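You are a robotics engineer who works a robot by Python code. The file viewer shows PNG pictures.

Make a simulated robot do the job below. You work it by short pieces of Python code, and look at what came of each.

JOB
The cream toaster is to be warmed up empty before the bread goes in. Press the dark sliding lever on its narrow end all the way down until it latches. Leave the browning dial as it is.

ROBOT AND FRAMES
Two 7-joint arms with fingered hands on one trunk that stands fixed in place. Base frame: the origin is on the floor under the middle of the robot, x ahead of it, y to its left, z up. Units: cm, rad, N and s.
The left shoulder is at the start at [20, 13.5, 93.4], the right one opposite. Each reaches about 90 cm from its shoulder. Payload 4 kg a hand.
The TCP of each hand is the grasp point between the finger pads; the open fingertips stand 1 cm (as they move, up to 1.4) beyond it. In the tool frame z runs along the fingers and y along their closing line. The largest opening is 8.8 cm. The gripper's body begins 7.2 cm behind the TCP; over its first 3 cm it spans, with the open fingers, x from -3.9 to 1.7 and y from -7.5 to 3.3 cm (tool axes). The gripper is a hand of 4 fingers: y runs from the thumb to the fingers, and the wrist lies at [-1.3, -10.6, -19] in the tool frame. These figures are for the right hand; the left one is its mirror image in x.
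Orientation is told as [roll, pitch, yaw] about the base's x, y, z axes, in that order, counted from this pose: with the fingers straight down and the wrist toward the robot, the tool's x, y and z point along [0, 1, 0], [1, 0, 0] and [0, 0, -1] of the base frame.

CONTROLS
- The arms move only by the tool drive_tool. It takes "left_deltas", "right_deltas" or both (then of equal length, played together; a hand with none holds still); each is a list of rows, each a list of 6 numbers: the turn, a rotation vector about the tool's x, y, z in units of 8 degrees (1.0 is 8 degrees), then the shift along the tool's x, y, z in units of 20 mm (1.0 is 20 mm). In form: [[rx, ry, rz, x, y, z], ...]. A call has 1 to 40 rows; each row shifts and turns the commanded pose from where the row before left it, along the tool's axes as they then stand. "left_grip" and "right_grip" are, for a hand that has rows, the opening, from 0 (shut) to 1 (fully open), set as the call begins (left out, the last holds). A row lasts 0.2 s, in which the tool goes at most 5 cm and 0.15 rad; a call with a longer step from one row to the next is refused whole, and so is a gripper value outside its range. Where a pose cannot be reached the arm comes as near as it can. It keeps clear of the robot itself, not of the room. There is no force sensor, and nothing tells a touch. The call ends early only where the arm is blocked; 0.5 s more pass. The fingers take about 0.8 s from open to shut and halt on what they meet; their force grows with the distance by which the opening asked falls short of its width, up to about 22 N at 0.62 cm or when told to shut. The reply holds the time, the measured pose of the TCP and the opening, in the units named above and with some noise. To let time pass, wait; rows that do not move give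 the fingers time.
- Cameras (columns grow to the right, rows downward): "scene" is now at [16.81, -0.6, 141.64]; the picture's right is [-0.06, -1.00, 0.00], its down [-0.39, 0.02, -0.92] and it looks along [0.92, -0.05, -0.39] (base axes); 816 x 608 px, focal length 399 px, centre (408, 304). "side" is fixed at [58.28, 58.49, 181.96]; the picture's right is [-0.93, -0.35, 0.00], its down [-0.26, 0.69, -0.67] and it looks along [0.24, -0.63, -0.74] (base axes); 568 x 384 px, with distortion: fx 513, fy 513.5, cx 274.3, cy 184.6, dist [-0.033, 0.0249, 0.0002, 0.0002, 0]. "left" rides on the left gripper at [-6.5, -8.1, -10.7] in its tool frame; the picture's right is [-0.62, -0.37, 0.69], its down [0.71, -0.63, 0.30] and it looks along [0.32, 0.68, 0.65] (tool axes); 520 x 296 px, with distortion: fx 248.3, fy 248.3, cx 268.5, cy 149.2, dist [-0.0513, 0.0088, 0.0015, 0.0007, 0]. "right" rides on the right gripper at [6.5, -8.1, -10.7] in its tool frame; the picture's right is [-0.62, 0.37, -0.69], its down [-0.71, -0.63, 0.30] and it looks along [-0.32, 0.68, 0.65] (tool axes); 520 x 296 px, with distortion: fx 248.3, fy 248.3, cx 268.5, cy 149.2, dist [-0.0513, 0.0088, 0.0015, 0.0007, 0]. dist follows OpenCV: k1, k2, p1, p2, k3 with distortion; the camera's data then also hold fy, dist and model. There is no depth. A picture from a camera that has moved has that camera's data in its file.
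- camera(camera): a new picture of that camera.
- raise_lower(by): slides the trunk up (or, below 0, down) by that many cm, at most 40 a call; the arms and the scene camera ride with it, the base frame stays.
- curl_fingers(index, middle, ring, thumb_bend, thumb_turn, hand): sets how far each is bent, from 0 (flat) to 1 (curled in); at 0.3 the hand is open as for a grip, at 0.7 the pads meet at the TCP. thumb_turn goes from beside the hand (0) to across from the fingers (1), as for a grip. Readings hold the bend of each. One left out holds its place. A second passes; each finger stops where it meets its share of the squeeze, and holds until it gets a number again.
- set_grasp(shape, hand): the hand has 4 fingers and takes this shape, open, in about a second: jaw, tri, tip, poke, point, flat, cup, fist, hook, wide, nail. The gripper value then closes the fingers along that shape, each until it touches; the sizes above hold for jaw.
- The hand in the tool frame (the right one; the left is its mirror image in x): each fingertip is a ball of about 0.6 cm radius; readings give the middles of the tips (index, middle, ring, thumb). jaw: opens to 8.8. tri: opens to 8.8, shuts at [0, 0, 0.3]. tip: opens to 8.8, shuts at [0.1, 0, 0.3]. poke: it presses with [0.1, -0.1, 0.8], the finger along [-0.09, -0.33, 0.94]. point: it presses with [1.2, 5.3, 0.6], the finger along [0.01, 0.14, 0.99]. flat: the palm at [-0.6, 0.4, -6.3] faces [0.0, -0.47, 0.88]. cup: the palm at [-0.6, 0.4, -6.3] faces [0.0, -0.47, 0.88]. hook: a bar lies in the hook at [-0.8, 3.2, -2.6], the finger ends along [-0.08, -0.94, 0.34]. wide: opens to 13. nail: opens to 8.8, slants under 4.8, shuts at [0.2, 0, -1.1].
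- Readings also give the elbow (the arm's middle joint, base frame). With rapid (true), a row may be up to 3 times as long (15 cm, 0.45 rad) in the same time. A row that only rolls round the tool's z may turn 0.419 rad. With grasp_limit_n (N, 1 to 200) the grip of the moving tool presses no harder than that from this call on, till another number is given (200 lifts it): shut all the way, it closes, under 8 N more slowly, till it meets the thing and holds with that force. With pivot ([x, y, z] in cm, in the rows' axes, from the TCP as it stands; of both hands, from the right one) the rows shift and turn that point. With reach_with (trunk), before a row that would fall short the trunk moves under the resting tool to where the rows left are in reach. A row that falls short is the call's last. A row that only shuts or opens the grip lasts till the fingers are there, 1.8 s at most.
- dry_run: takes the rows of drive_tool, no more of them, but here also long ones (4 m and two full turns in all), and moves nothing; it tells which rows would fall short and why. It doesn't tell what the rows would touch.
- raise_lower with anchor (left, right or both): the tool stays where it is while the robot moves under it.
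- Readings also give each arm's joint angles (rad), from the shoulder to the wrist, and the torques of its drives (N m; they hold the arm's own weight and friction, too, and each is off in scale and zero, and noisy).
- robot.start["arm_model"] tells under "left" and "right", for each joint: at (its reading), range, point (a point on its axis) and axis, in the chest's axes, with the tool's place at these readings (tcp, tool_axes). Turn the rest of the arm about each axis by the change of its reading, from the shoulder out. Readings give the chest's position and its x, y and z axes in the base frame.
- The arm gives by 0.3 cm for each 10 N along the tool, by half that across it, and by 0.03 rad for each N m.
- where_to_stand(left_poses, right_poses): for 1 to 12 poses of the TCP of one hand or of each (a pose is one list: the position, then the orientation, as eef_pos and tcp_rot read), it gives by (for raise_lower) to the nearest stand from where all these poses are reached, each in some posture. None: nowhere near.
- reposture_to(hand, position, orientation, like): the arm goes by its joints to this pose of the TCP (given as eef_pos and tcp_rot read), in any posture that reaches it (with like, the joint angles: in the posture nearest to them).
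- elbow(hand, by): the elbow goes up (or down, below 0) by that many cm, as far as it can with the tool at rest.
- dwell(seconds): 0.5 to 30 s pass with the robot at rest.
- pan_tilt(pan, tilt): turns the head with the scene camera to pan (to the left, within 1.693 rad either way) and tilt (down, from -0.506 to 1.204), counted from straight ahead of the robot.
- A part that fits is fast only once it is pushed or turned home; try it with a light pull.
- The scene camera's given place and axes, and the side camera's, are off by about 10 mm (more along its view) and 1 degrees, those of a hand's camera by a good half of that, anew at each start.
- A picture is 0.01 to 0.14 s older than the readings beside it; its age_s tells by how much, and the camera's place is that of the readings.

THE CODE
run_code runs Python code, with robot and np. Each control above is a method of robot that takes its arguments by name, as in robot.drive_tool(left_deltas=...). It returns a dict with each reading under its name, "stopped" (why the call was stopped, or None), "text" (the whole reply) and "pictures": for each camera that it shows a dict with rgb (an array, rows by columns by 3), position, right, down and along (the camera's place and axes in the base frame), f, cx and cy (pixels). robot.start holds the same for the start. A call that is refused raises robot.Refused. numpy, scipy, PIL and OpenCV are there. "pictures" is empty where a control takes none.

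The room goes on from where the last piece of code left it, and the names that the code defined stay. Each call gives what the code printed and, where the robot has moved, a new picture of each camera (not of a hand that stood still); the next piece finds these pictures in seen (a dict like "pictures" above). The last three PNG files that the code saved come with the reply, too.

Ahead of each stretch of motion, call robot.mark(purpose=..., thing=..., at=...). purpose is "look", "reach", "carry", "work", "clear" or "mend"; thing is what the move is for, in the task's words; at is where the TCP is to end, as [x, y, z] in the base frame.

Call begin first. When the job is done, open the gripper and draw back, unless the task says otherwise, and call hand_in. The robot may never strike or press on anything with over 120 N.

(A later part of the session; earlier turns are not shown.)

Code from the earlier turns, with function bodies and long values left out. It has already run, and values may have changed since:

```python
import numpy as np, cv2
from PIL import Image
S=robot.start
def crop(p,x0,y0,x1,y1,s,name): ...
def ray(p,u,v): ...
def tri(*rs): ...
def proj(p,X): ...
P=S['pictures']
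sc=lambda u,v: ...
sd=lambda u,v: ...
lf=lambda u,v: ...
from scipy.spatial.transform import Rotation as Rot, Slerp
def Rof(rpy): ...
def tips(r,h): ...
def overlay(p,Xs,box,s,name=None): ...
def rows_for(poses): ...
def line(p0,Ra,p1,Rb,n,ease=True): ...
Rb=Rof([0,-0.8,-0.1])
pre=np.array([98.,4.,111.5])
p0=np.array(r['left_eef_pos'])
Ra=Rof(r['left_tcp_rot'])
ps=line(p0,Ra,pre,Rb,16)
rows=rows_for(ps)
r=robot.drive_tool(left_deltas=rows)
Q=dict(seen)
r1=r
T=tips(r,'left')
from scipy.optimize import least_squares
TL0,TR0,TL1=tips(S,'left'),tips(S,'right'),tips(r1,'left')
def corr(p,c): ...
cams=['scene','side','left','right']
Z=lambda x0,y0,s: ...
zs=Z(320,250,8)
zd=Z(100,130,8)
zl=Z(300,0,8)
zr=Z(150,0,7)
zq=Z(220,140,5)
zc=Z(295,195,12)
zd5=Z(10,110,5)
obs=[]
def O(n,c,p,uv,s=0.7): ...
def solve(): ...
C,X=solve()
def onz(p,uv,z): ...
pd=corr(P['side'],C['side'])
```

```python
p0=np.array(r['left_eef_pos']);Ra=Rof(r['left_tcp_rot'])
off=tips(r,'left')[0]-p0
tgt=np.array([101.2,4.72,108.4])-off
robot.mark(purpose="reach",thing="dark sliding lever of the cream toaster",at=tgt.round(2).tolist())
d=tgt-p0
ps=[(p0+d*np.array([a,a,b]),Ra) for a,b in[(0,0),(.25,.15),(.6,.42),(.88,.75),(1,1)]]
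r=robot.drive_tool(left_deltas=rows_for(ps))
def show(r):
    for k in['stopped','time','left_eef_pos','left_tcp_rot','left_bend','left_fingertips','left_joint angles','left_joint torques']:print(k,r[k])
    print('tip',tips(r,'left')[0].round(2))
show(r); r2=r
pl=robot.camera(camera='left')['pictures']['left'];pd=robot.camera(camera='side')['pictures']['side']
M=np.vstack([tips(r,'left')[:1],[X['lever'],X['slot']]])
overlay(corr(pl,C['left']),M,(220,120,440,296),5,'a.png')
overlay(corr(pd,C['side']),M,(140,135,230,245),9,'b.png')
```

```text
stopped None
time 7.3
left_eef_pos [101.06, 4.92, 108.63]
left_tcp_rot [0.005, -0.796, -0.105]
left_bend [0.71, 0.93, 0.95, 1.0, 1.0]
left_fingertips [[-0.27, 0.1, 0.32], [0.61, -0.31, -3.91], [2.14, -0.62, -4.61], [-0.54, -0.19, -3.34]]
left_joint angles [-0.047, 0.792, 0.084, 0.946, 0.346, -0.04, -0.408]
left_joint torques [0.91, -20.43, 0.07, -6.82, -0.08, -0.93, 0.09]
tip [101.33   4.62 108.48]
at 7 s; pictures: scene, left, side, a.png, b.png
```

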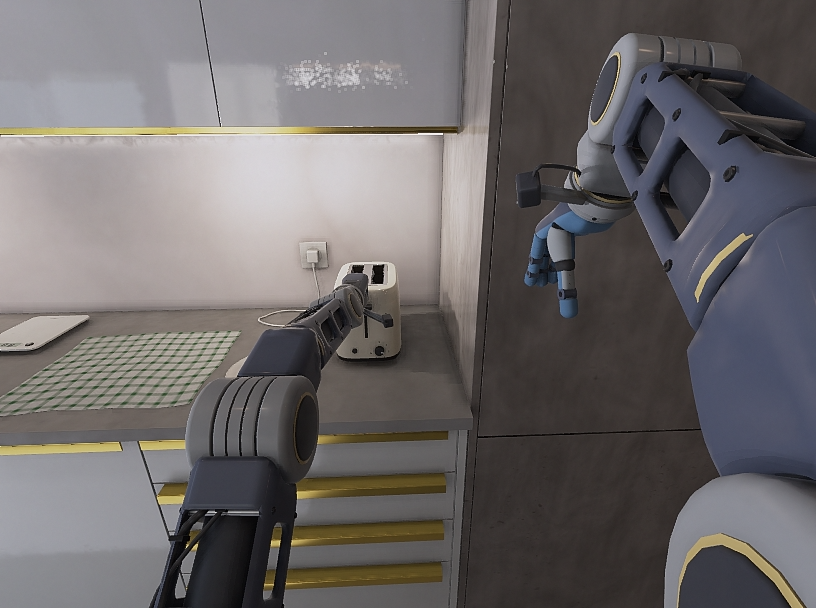

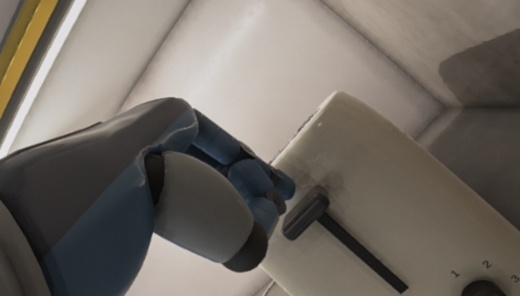

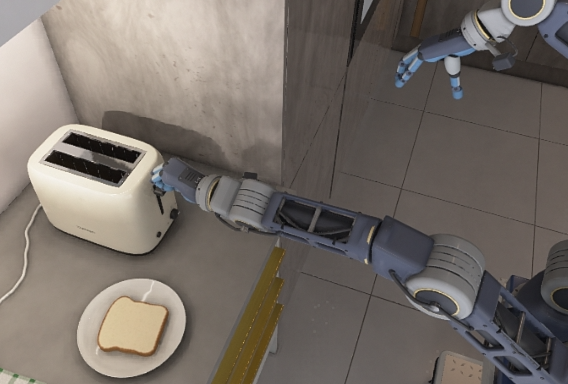

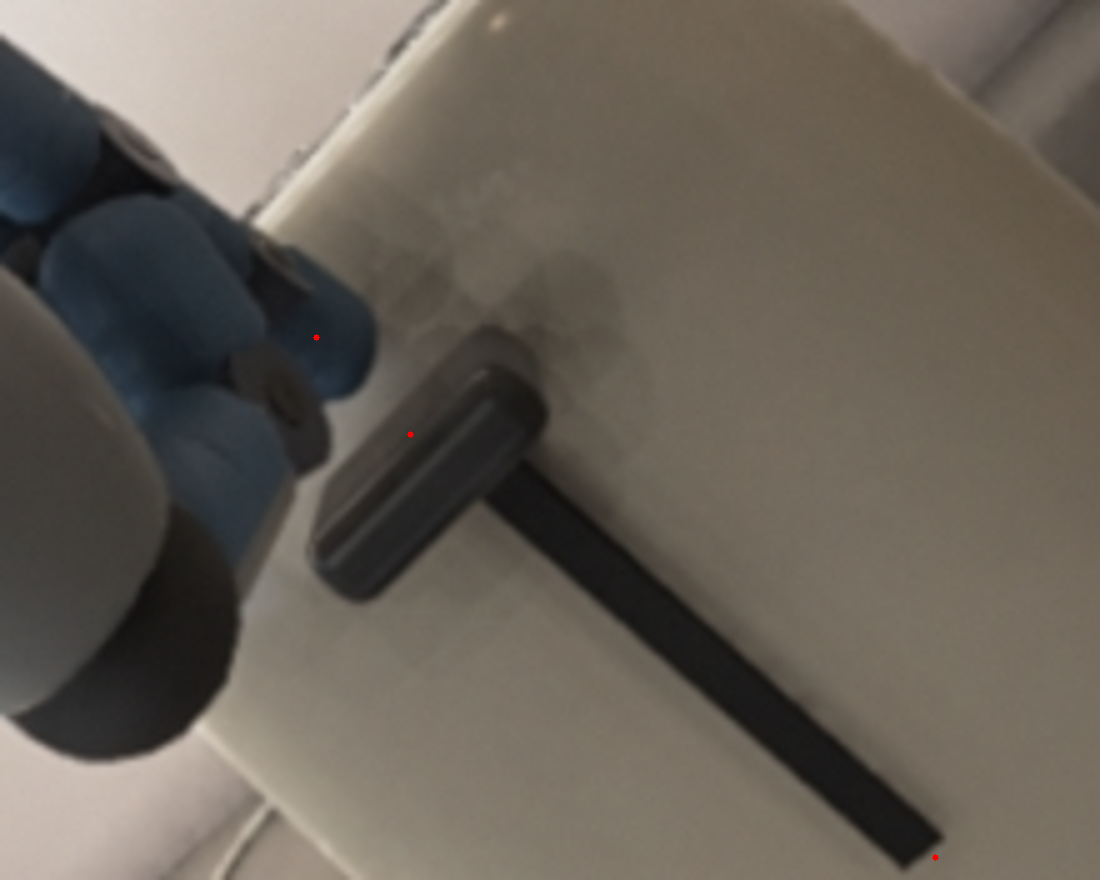

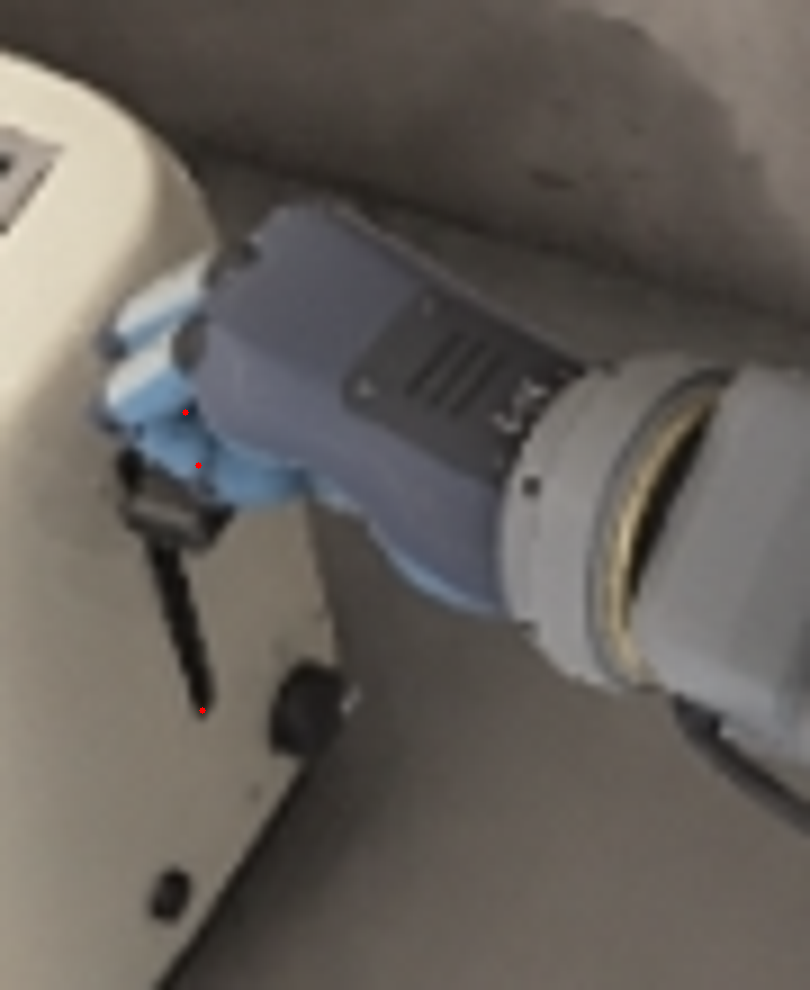

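```python
za=Z(220,120,5)
O('slot','left',pl,za(923,853),1.0);O('lever','left',pl,za(410,436),1.5)
C,X=solve()
p0=np.array(r['left_eef_pos']);Ra=Rof(r['left_tcp_rot'])
dx=float(np.clip(X['lever'][0]-tips(r,'left')[0][0],-.3,.3));print(dx)
tgt=p0+[dx,0.08,-8.5]
robot.mark(purpose="work",thing="dark sliding lever of the cream toaster",at=tgt.round(2).tolist())
zs_=[0,.6,1.3,2.2,3.2,4.2,5.2,6.1,6.9,7.6,8.1,8.5]
ps=[(p0+np.array([dx*(i>0),0.08*(i>0),-z]),Ra) for i,z in enumerate(zs_)]
r=robot.drive_tool(left_deltas=rows_for(ps))
show(r); r3=r
pl=robot.camera(camera='left')['pictures']['left'];pd=robot.camera(camera='side')['pictures']['side']
M=np.vstack([tips(r,'left')[:1],[X['lever'],X['slot']]])
overlay(corr(pl,C['left']),M,(180,80,420,296),4,'a.png')
overlay(corr(pd,C['side']),M,(130,150,220,260),9,'b.png')
```

```text
scene [ 0.331  0.485 -0.63   0.015 -0.007 -0.005]
side [ 0.207  0.387  0.346 -0.006  0.004 -0.005]
left [-0.162  0.332  0.263 -0.     0.004  0.001]
right [-0.08   0.006 -0.372  0.003  0.001  0.002]
BL [125.    10.08 109.94] [0.52 0.24 0.32]
BR [125.26  -0.53 109.69] [0.52 0.26 0.33]
FL [106.89   9.95 109.93] [0.38 0.19 0.26]
FR [107.09  -0.32 109.68] [0.38 0.2  0.26]
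btn [102.45   7.82  94.58] [0.37 0.17 0.3 ]
lever [101.26   4.73 106.9 ] [0.3  0.13 0.14]
mark [101.22   1.22  94.64] [0.37 0.16 0.29]
slot [102.69   4.84  97.92] [0.34 0.13 0.25]
[ 0.2  0.4 -0.1 -0.2 -0.2  0.2 -0.1  0.  -0.3 -0.6  0.2  0.1 -0.6 -0.6
 -0.6 -0.7 -0.  -0.2  0.1  0.3  0.1  0.1  0.3  0.1 -0.5 -0.5  0.2  0.8
  0.1 -0.2  0.5  0.4 -0.1  0.1 -0.  -0.1  0.1 -0.1 -0.   0.1  0.2 -0.3
  0.   0.3 -0.3  0.3  0.  -0.3  0.3  0.4 -0.6  0.2  0.2  0.1  0.7 -0.2
  0.2 -0.1 -0.2  0.1  0.2  0.2  1.1  0.5 -1.2 -0.4  0.7 -0.3 -0.1 -0.1
 -0.3  0.1 -0.3  1.3 -0.5 -0.9  0.   0.2 -0.3  0.   0.7  0.2 -0.1 -0.1]
-0.06959378925186854
stopped None
time 9.8
left_eef_pos [100.86, 4.93, 100.24]
left_tcp_rot [0.005, -0.796, -0.104]
left_bend [0.71, 0.93, 0.95, 1.0, 1.0]
left_fingertips [[-0.27, 0.1, 0.32], [0.61, -0.31, -3.91], [2.14, -0.62, -4.61], [-0.5, -0.29, -3.4]]
left_joint angles [0.056, 0.853, 0.276, 1.121, 0.201, -0.271, -0.398]
left_joint torques [1.07, -18.85, 0.68, -5.29, -0.14, -0.46, 0.09]
tip [101.13   4.63 100.09]
at 10 s; pictures: scene, left, side, a.png, b.png
```

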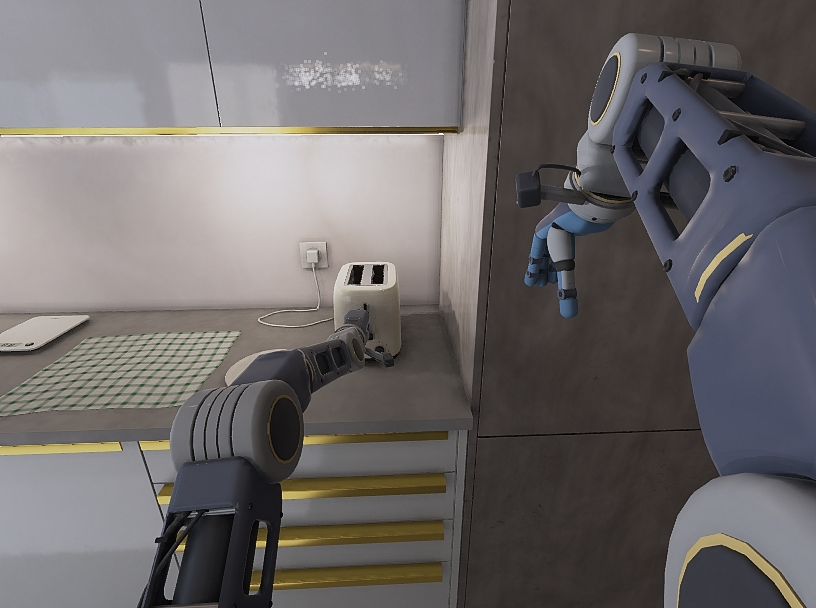

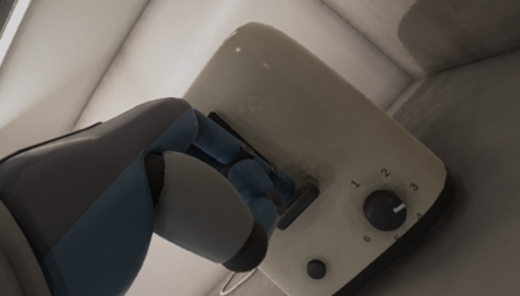

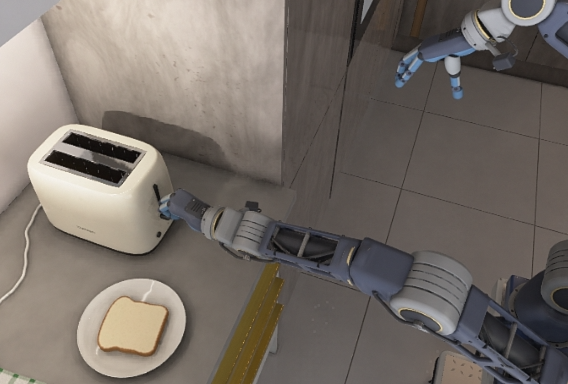

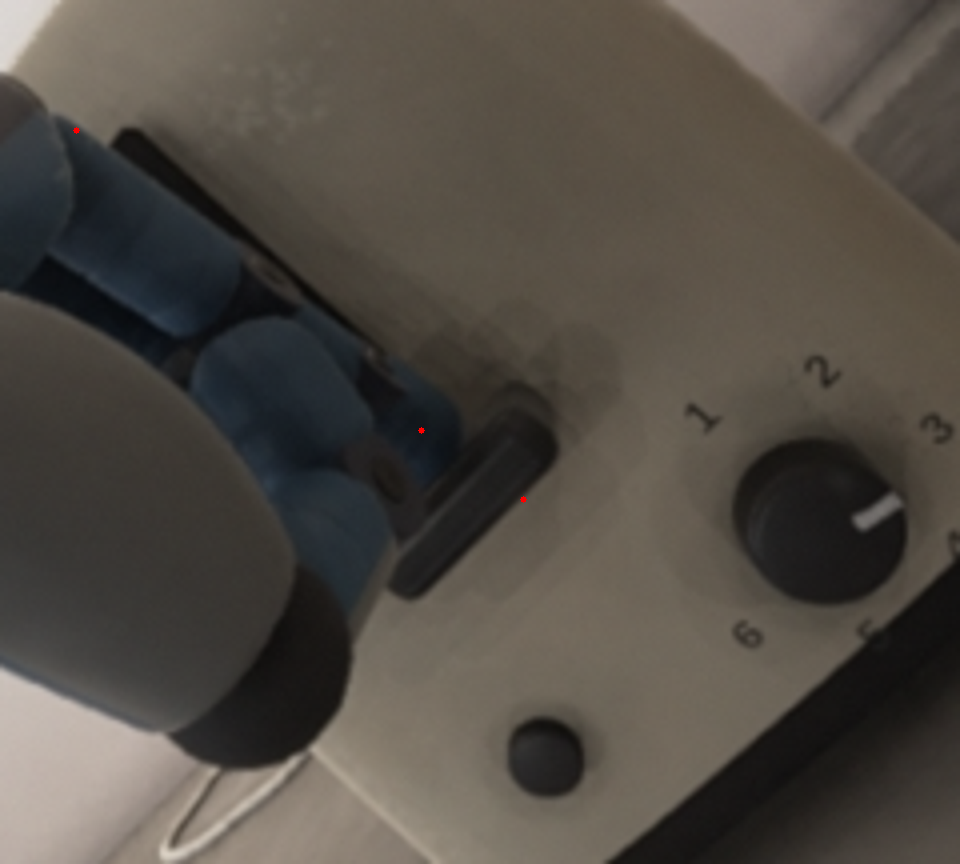

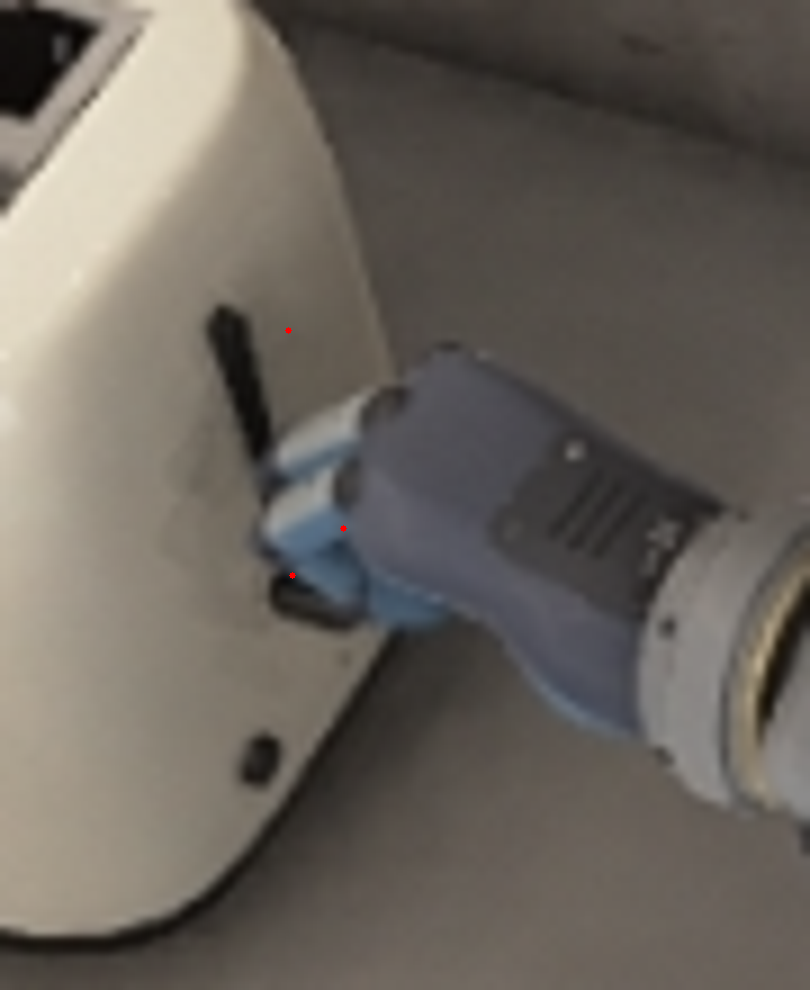

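```python
def onx(p,uv,x):
    o,d=ray(p,*uv);return o+d*(x-o[0])/d[0]
print('slot top',onx(corr(pl,C['left']),Z(180,80,4)(120,135),102.7).round(2))
p0=np.array(r['left_eef_pos']);Ra=Rof(r['left_tcp_rot'])
robot.mark(purpose="work",thing="dark sliding lever of the cream toaster",at=(p0+[0,0,-.8]).round(2).tolist())
r=robot.drive_tool(left_deltas=rows_for([(p0+np.array([0,0,-z]),Ra) for z in[0,.3,.6,.8]]))
show(r); r4=r
pl=robot.camera(camera='left')['pictures']['left'];pd=robot.camera(camera='side')['pictures']['side']
M=np.vstack([tips(r,'left')[:1],[X['lever'],X['slot']]])
overlay(corr(pl,C['left']),M,(180,80,420,296),4,'a.png')
overlay(corr(pd,C['side']),[],(20,110,220,260),5,'b.png')
```

```text
slot top [102.7    4.75 106.79]
stopped None
time 10.6
left_eef_pos [100.88, 5.17, 100.03]
left_tcp_rot [0.003, -0.809, -0.104]
left_bend [0.7, 0.93, 0.95, 1.0, 1.0]
left_fingertips [[-0.22, 0.21, 0.32], [0.61, -0.31, -3.91], [2.14, -0.62, -4.61], [-0.5, -0.29, -3.4]]
left_joint angles [0.066, 0.857, 0.293, 1.131, 0.182, -0.295, -0.391]
left_joint torques [2.51, -11.13, -0.93, -1.43, 0.03, 0.95, -0.05]
tip [101.23   4.91  99.96]
at 11 s; pictures: scene, side, a.png, b.png
```

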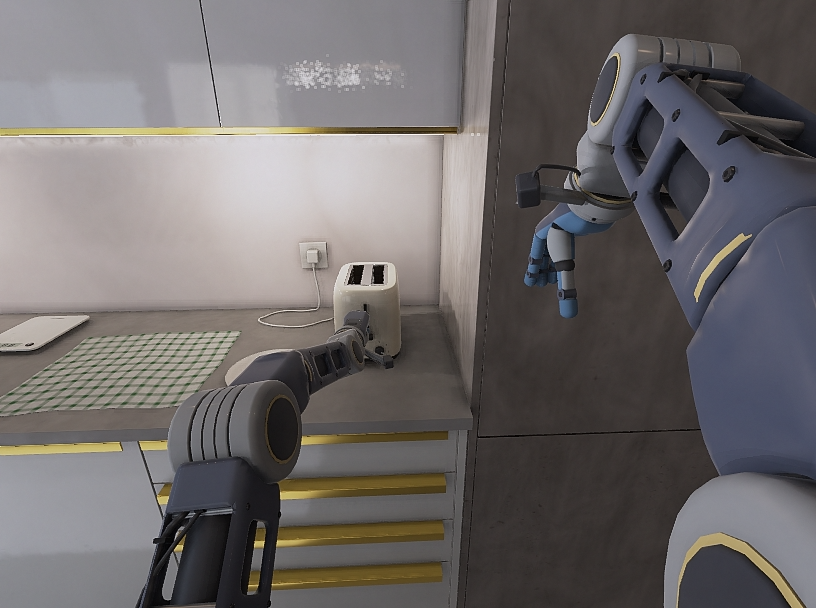

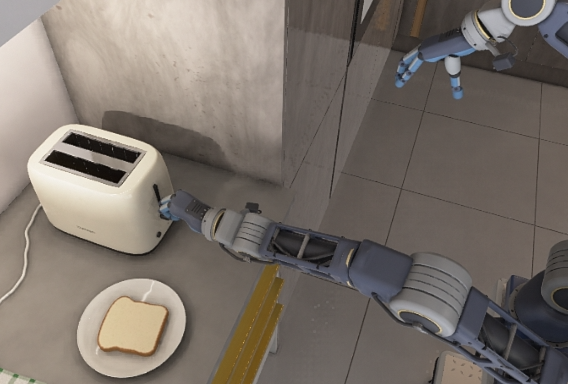

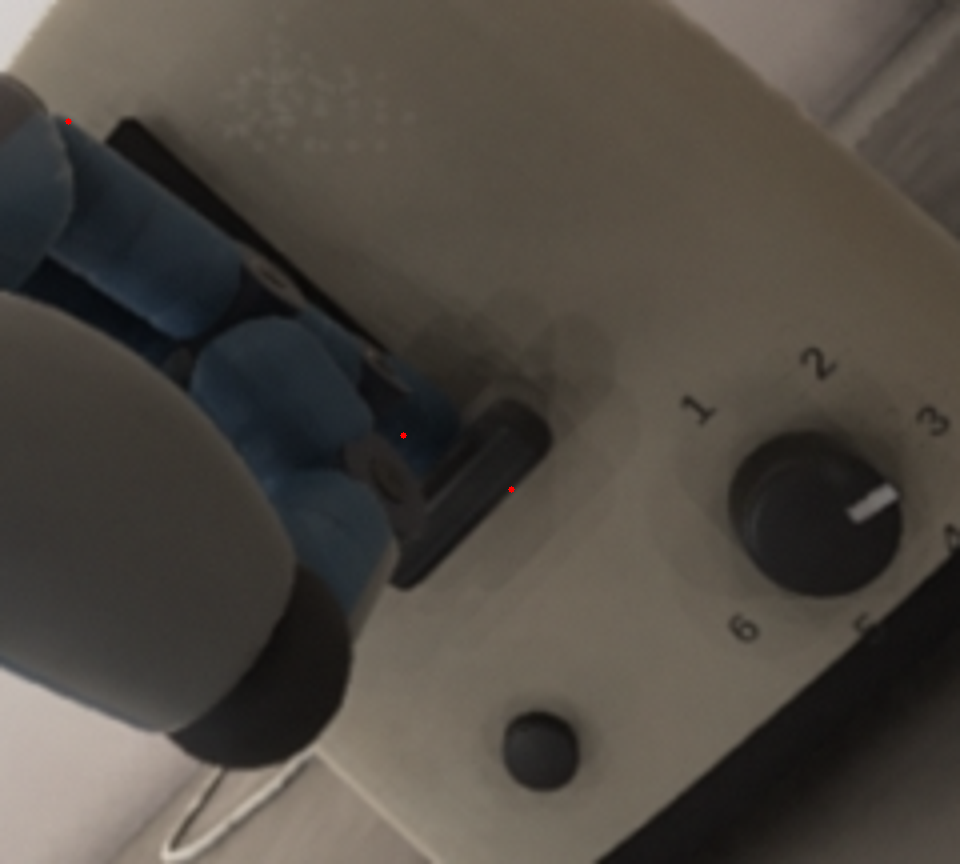

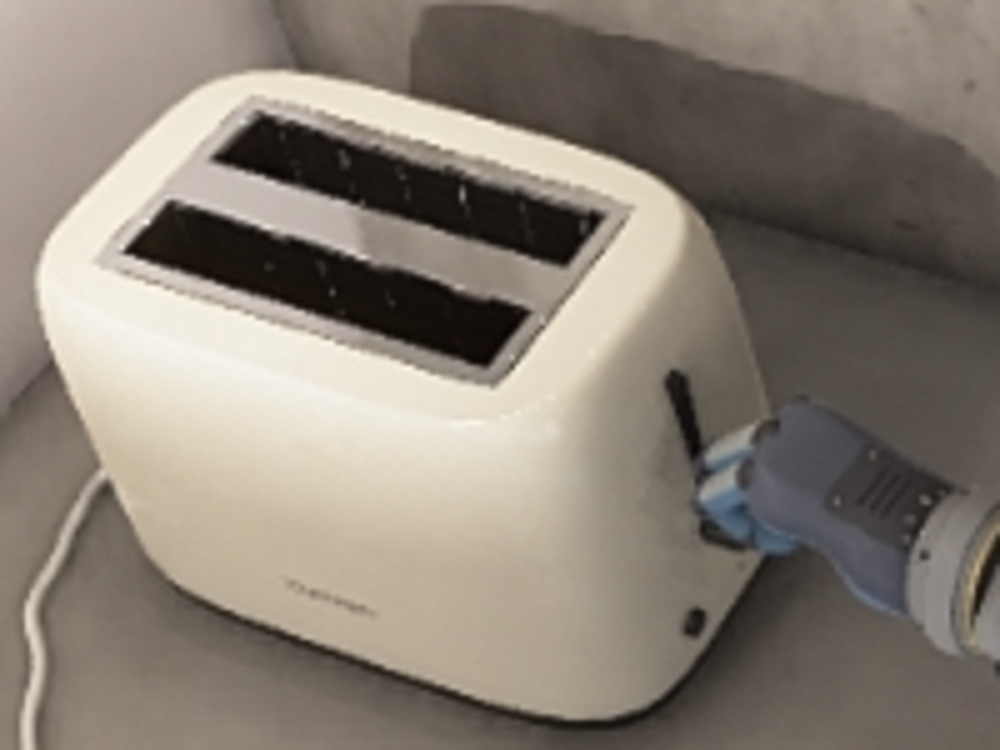

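```python
p0=np.array(r['left_eef_pos']);Ra=Rof(r['left_tcp_rot'])
way=[(0,0,0),(0,0,.8),(-.3,0,1.9),(-1.3,0,3.2),(-3.2,.3,4.8),(-5.8,.9,6.5),(-8.8,1.7,8.2),(-11.8,2.5,9.8),(-14.4,3.2,11.1),(-16.2,3.7,12),(-17,4,12.4)]
robot.mark(purpose="clear",thing="dark sliding lever of the cream toaster",at=(p0+way[-1]).round(2).tolist())
r=robot.drive_tool(left_deltas=rows_for([(p0+np.array(w),Ra) for w in way]))
show(r)
pl=robot.camera(camera='left')['pictures']['left'];pd=robot.camera(camera='side')['pictures']['side']
overlay(corr(pd,C['side']),[],(20,110,220,260),5,'b.png')
```

```text
stopped None
time 13.1
left_eef_pos [84.21, 8.89, 111.91]
left_tcp_rot [0.004, -0.799, -0.104]
left_bend [0.71, 0.93, 0.95, 1.0, 1.0]
left_fingertips [[-0.22, 0.13, 0.19], [0.61, -0.31, -3.91], [2.14, -0.62, -4.61], [-0.5, -0.29, -3.4]]
left_joint angles [0.401, 0.286, 0.529, 1.74, 0.086, -0.297, -0.225]
left_joint torques [0.14, -11.6, 0.31, -6.99, 0.02, -0.95, 0.06]
tip [ 84.41   8.65 111.87]
at 13 s; pictures: scene, left, side, b.png
```

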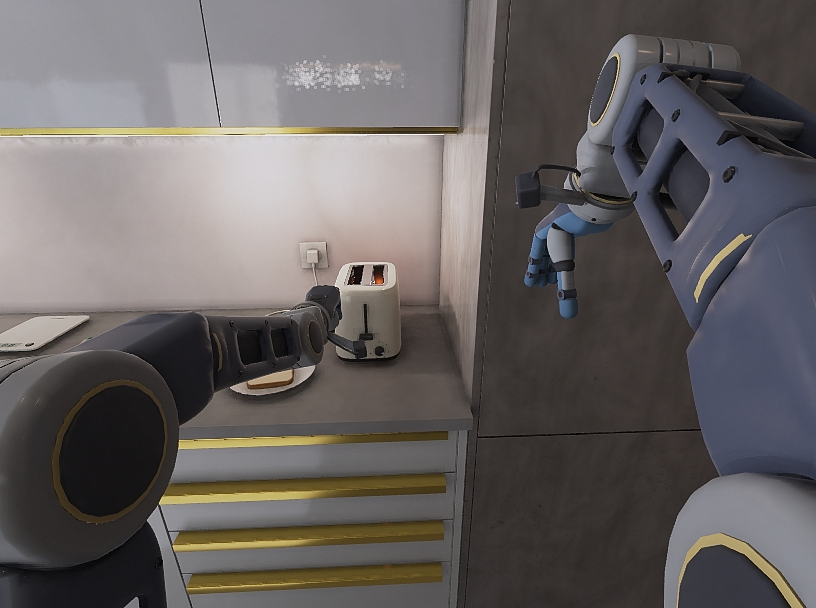

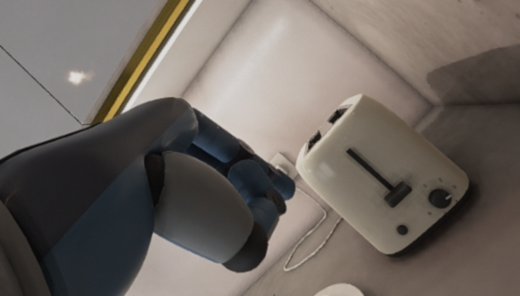

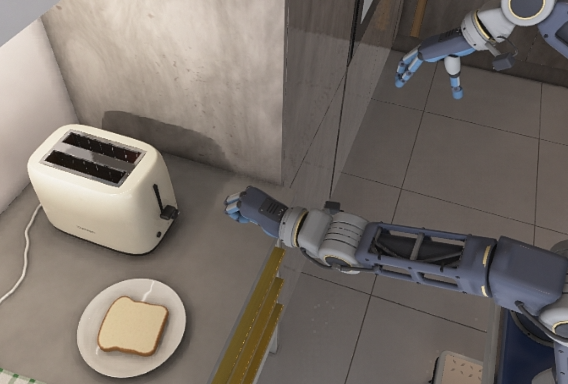

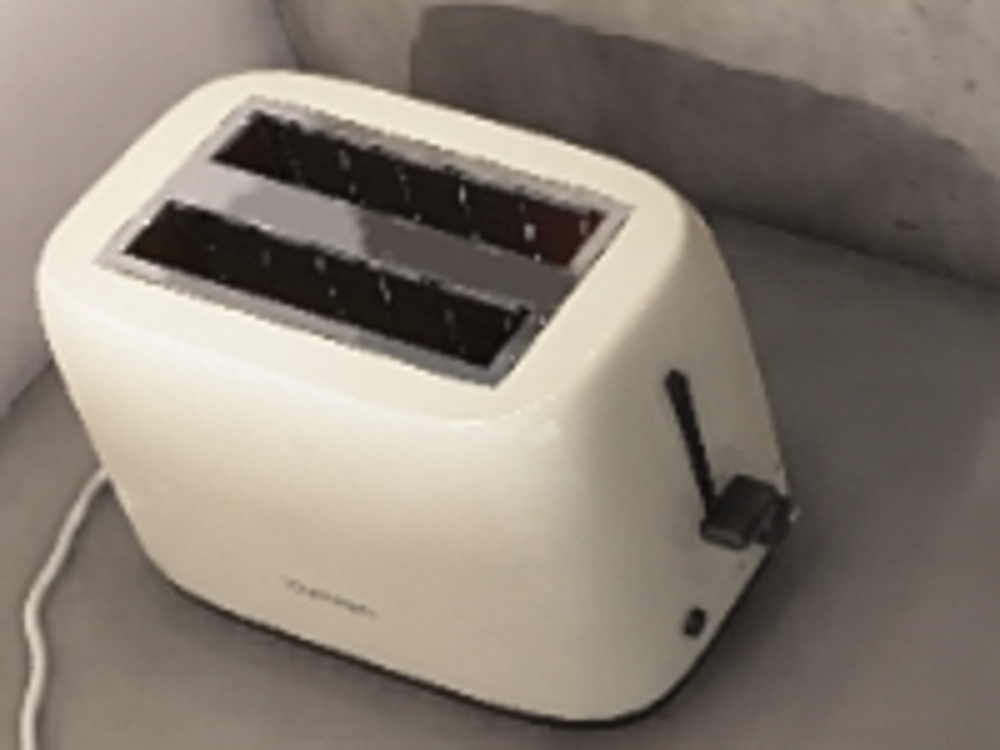

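```python
robot.mark(purpose="clear",thing="dark sliding lever of the cream toaster",at=list(r['left_eef_pos']))
r=robot.set_grasp(shape="jaw",hand="left")
print(r['left_opening'],r['left_eef_pos'],r['stopped'])
ps_=robot.camera(camera='scene')['pictures']['scene']
Image.fromarray(np.hstack([overlay(P['scene'],[],(320,250,420,370),6),overlay(ps_,[],(320,250,420,370),6)])).save('a.png')
```

```text
7.84 [84.25, 8.91, 111.86] None
at 14 s; pictures: scene, left, side, a.png
```

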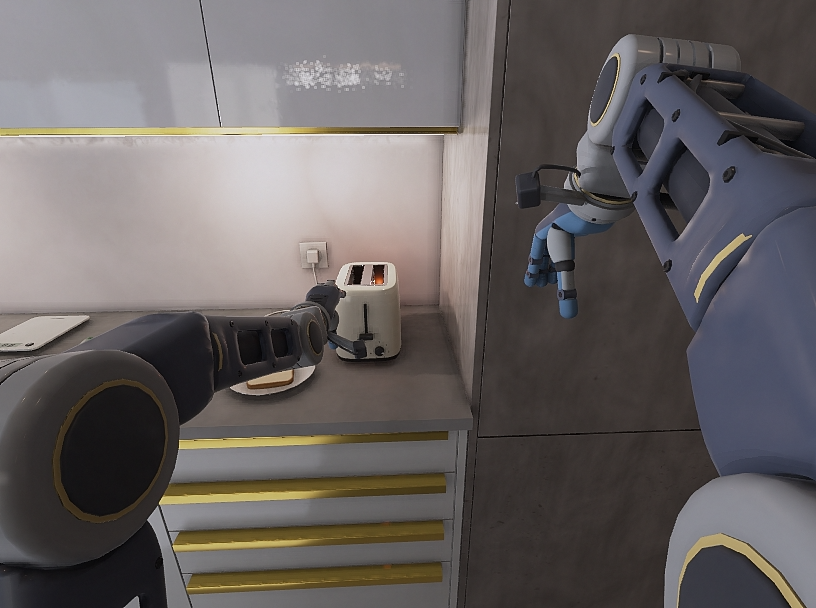

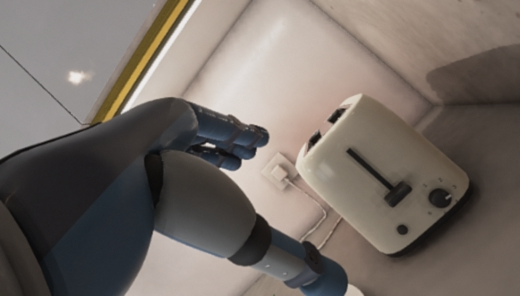

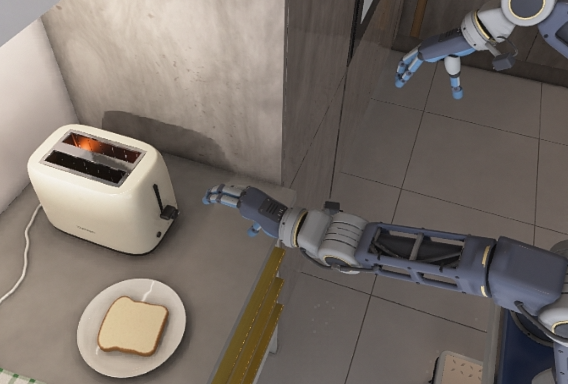

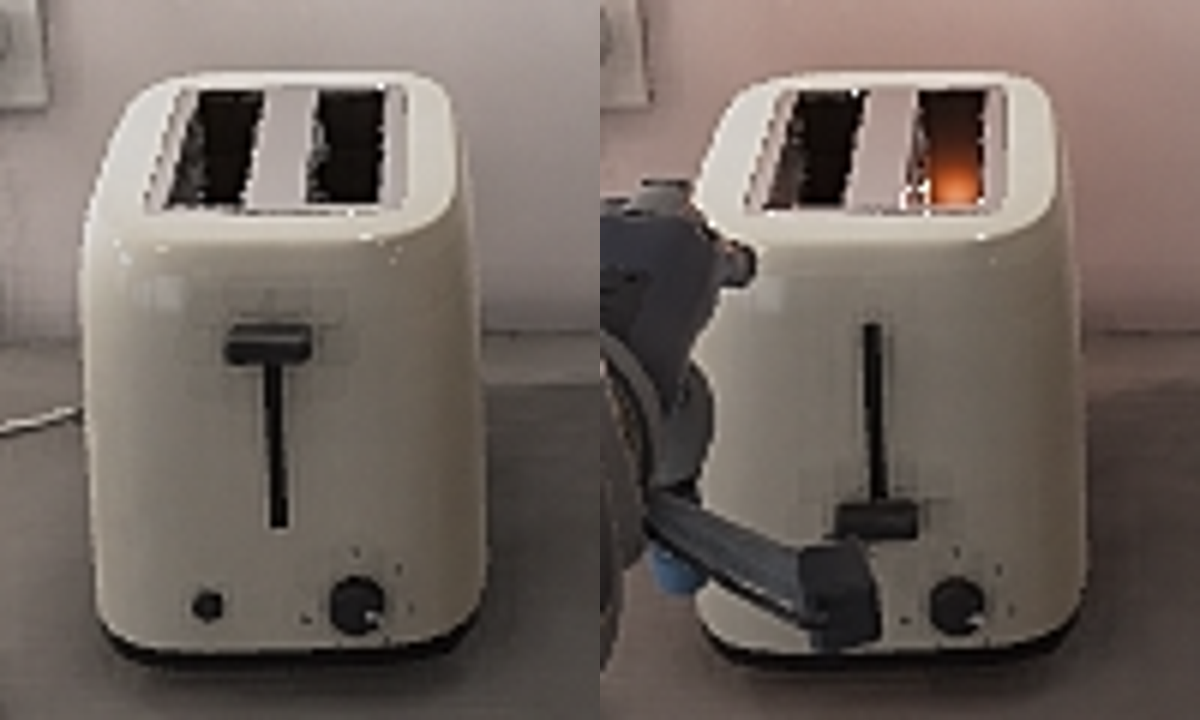

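Request:
hand_in()

```text
Handed in.
```

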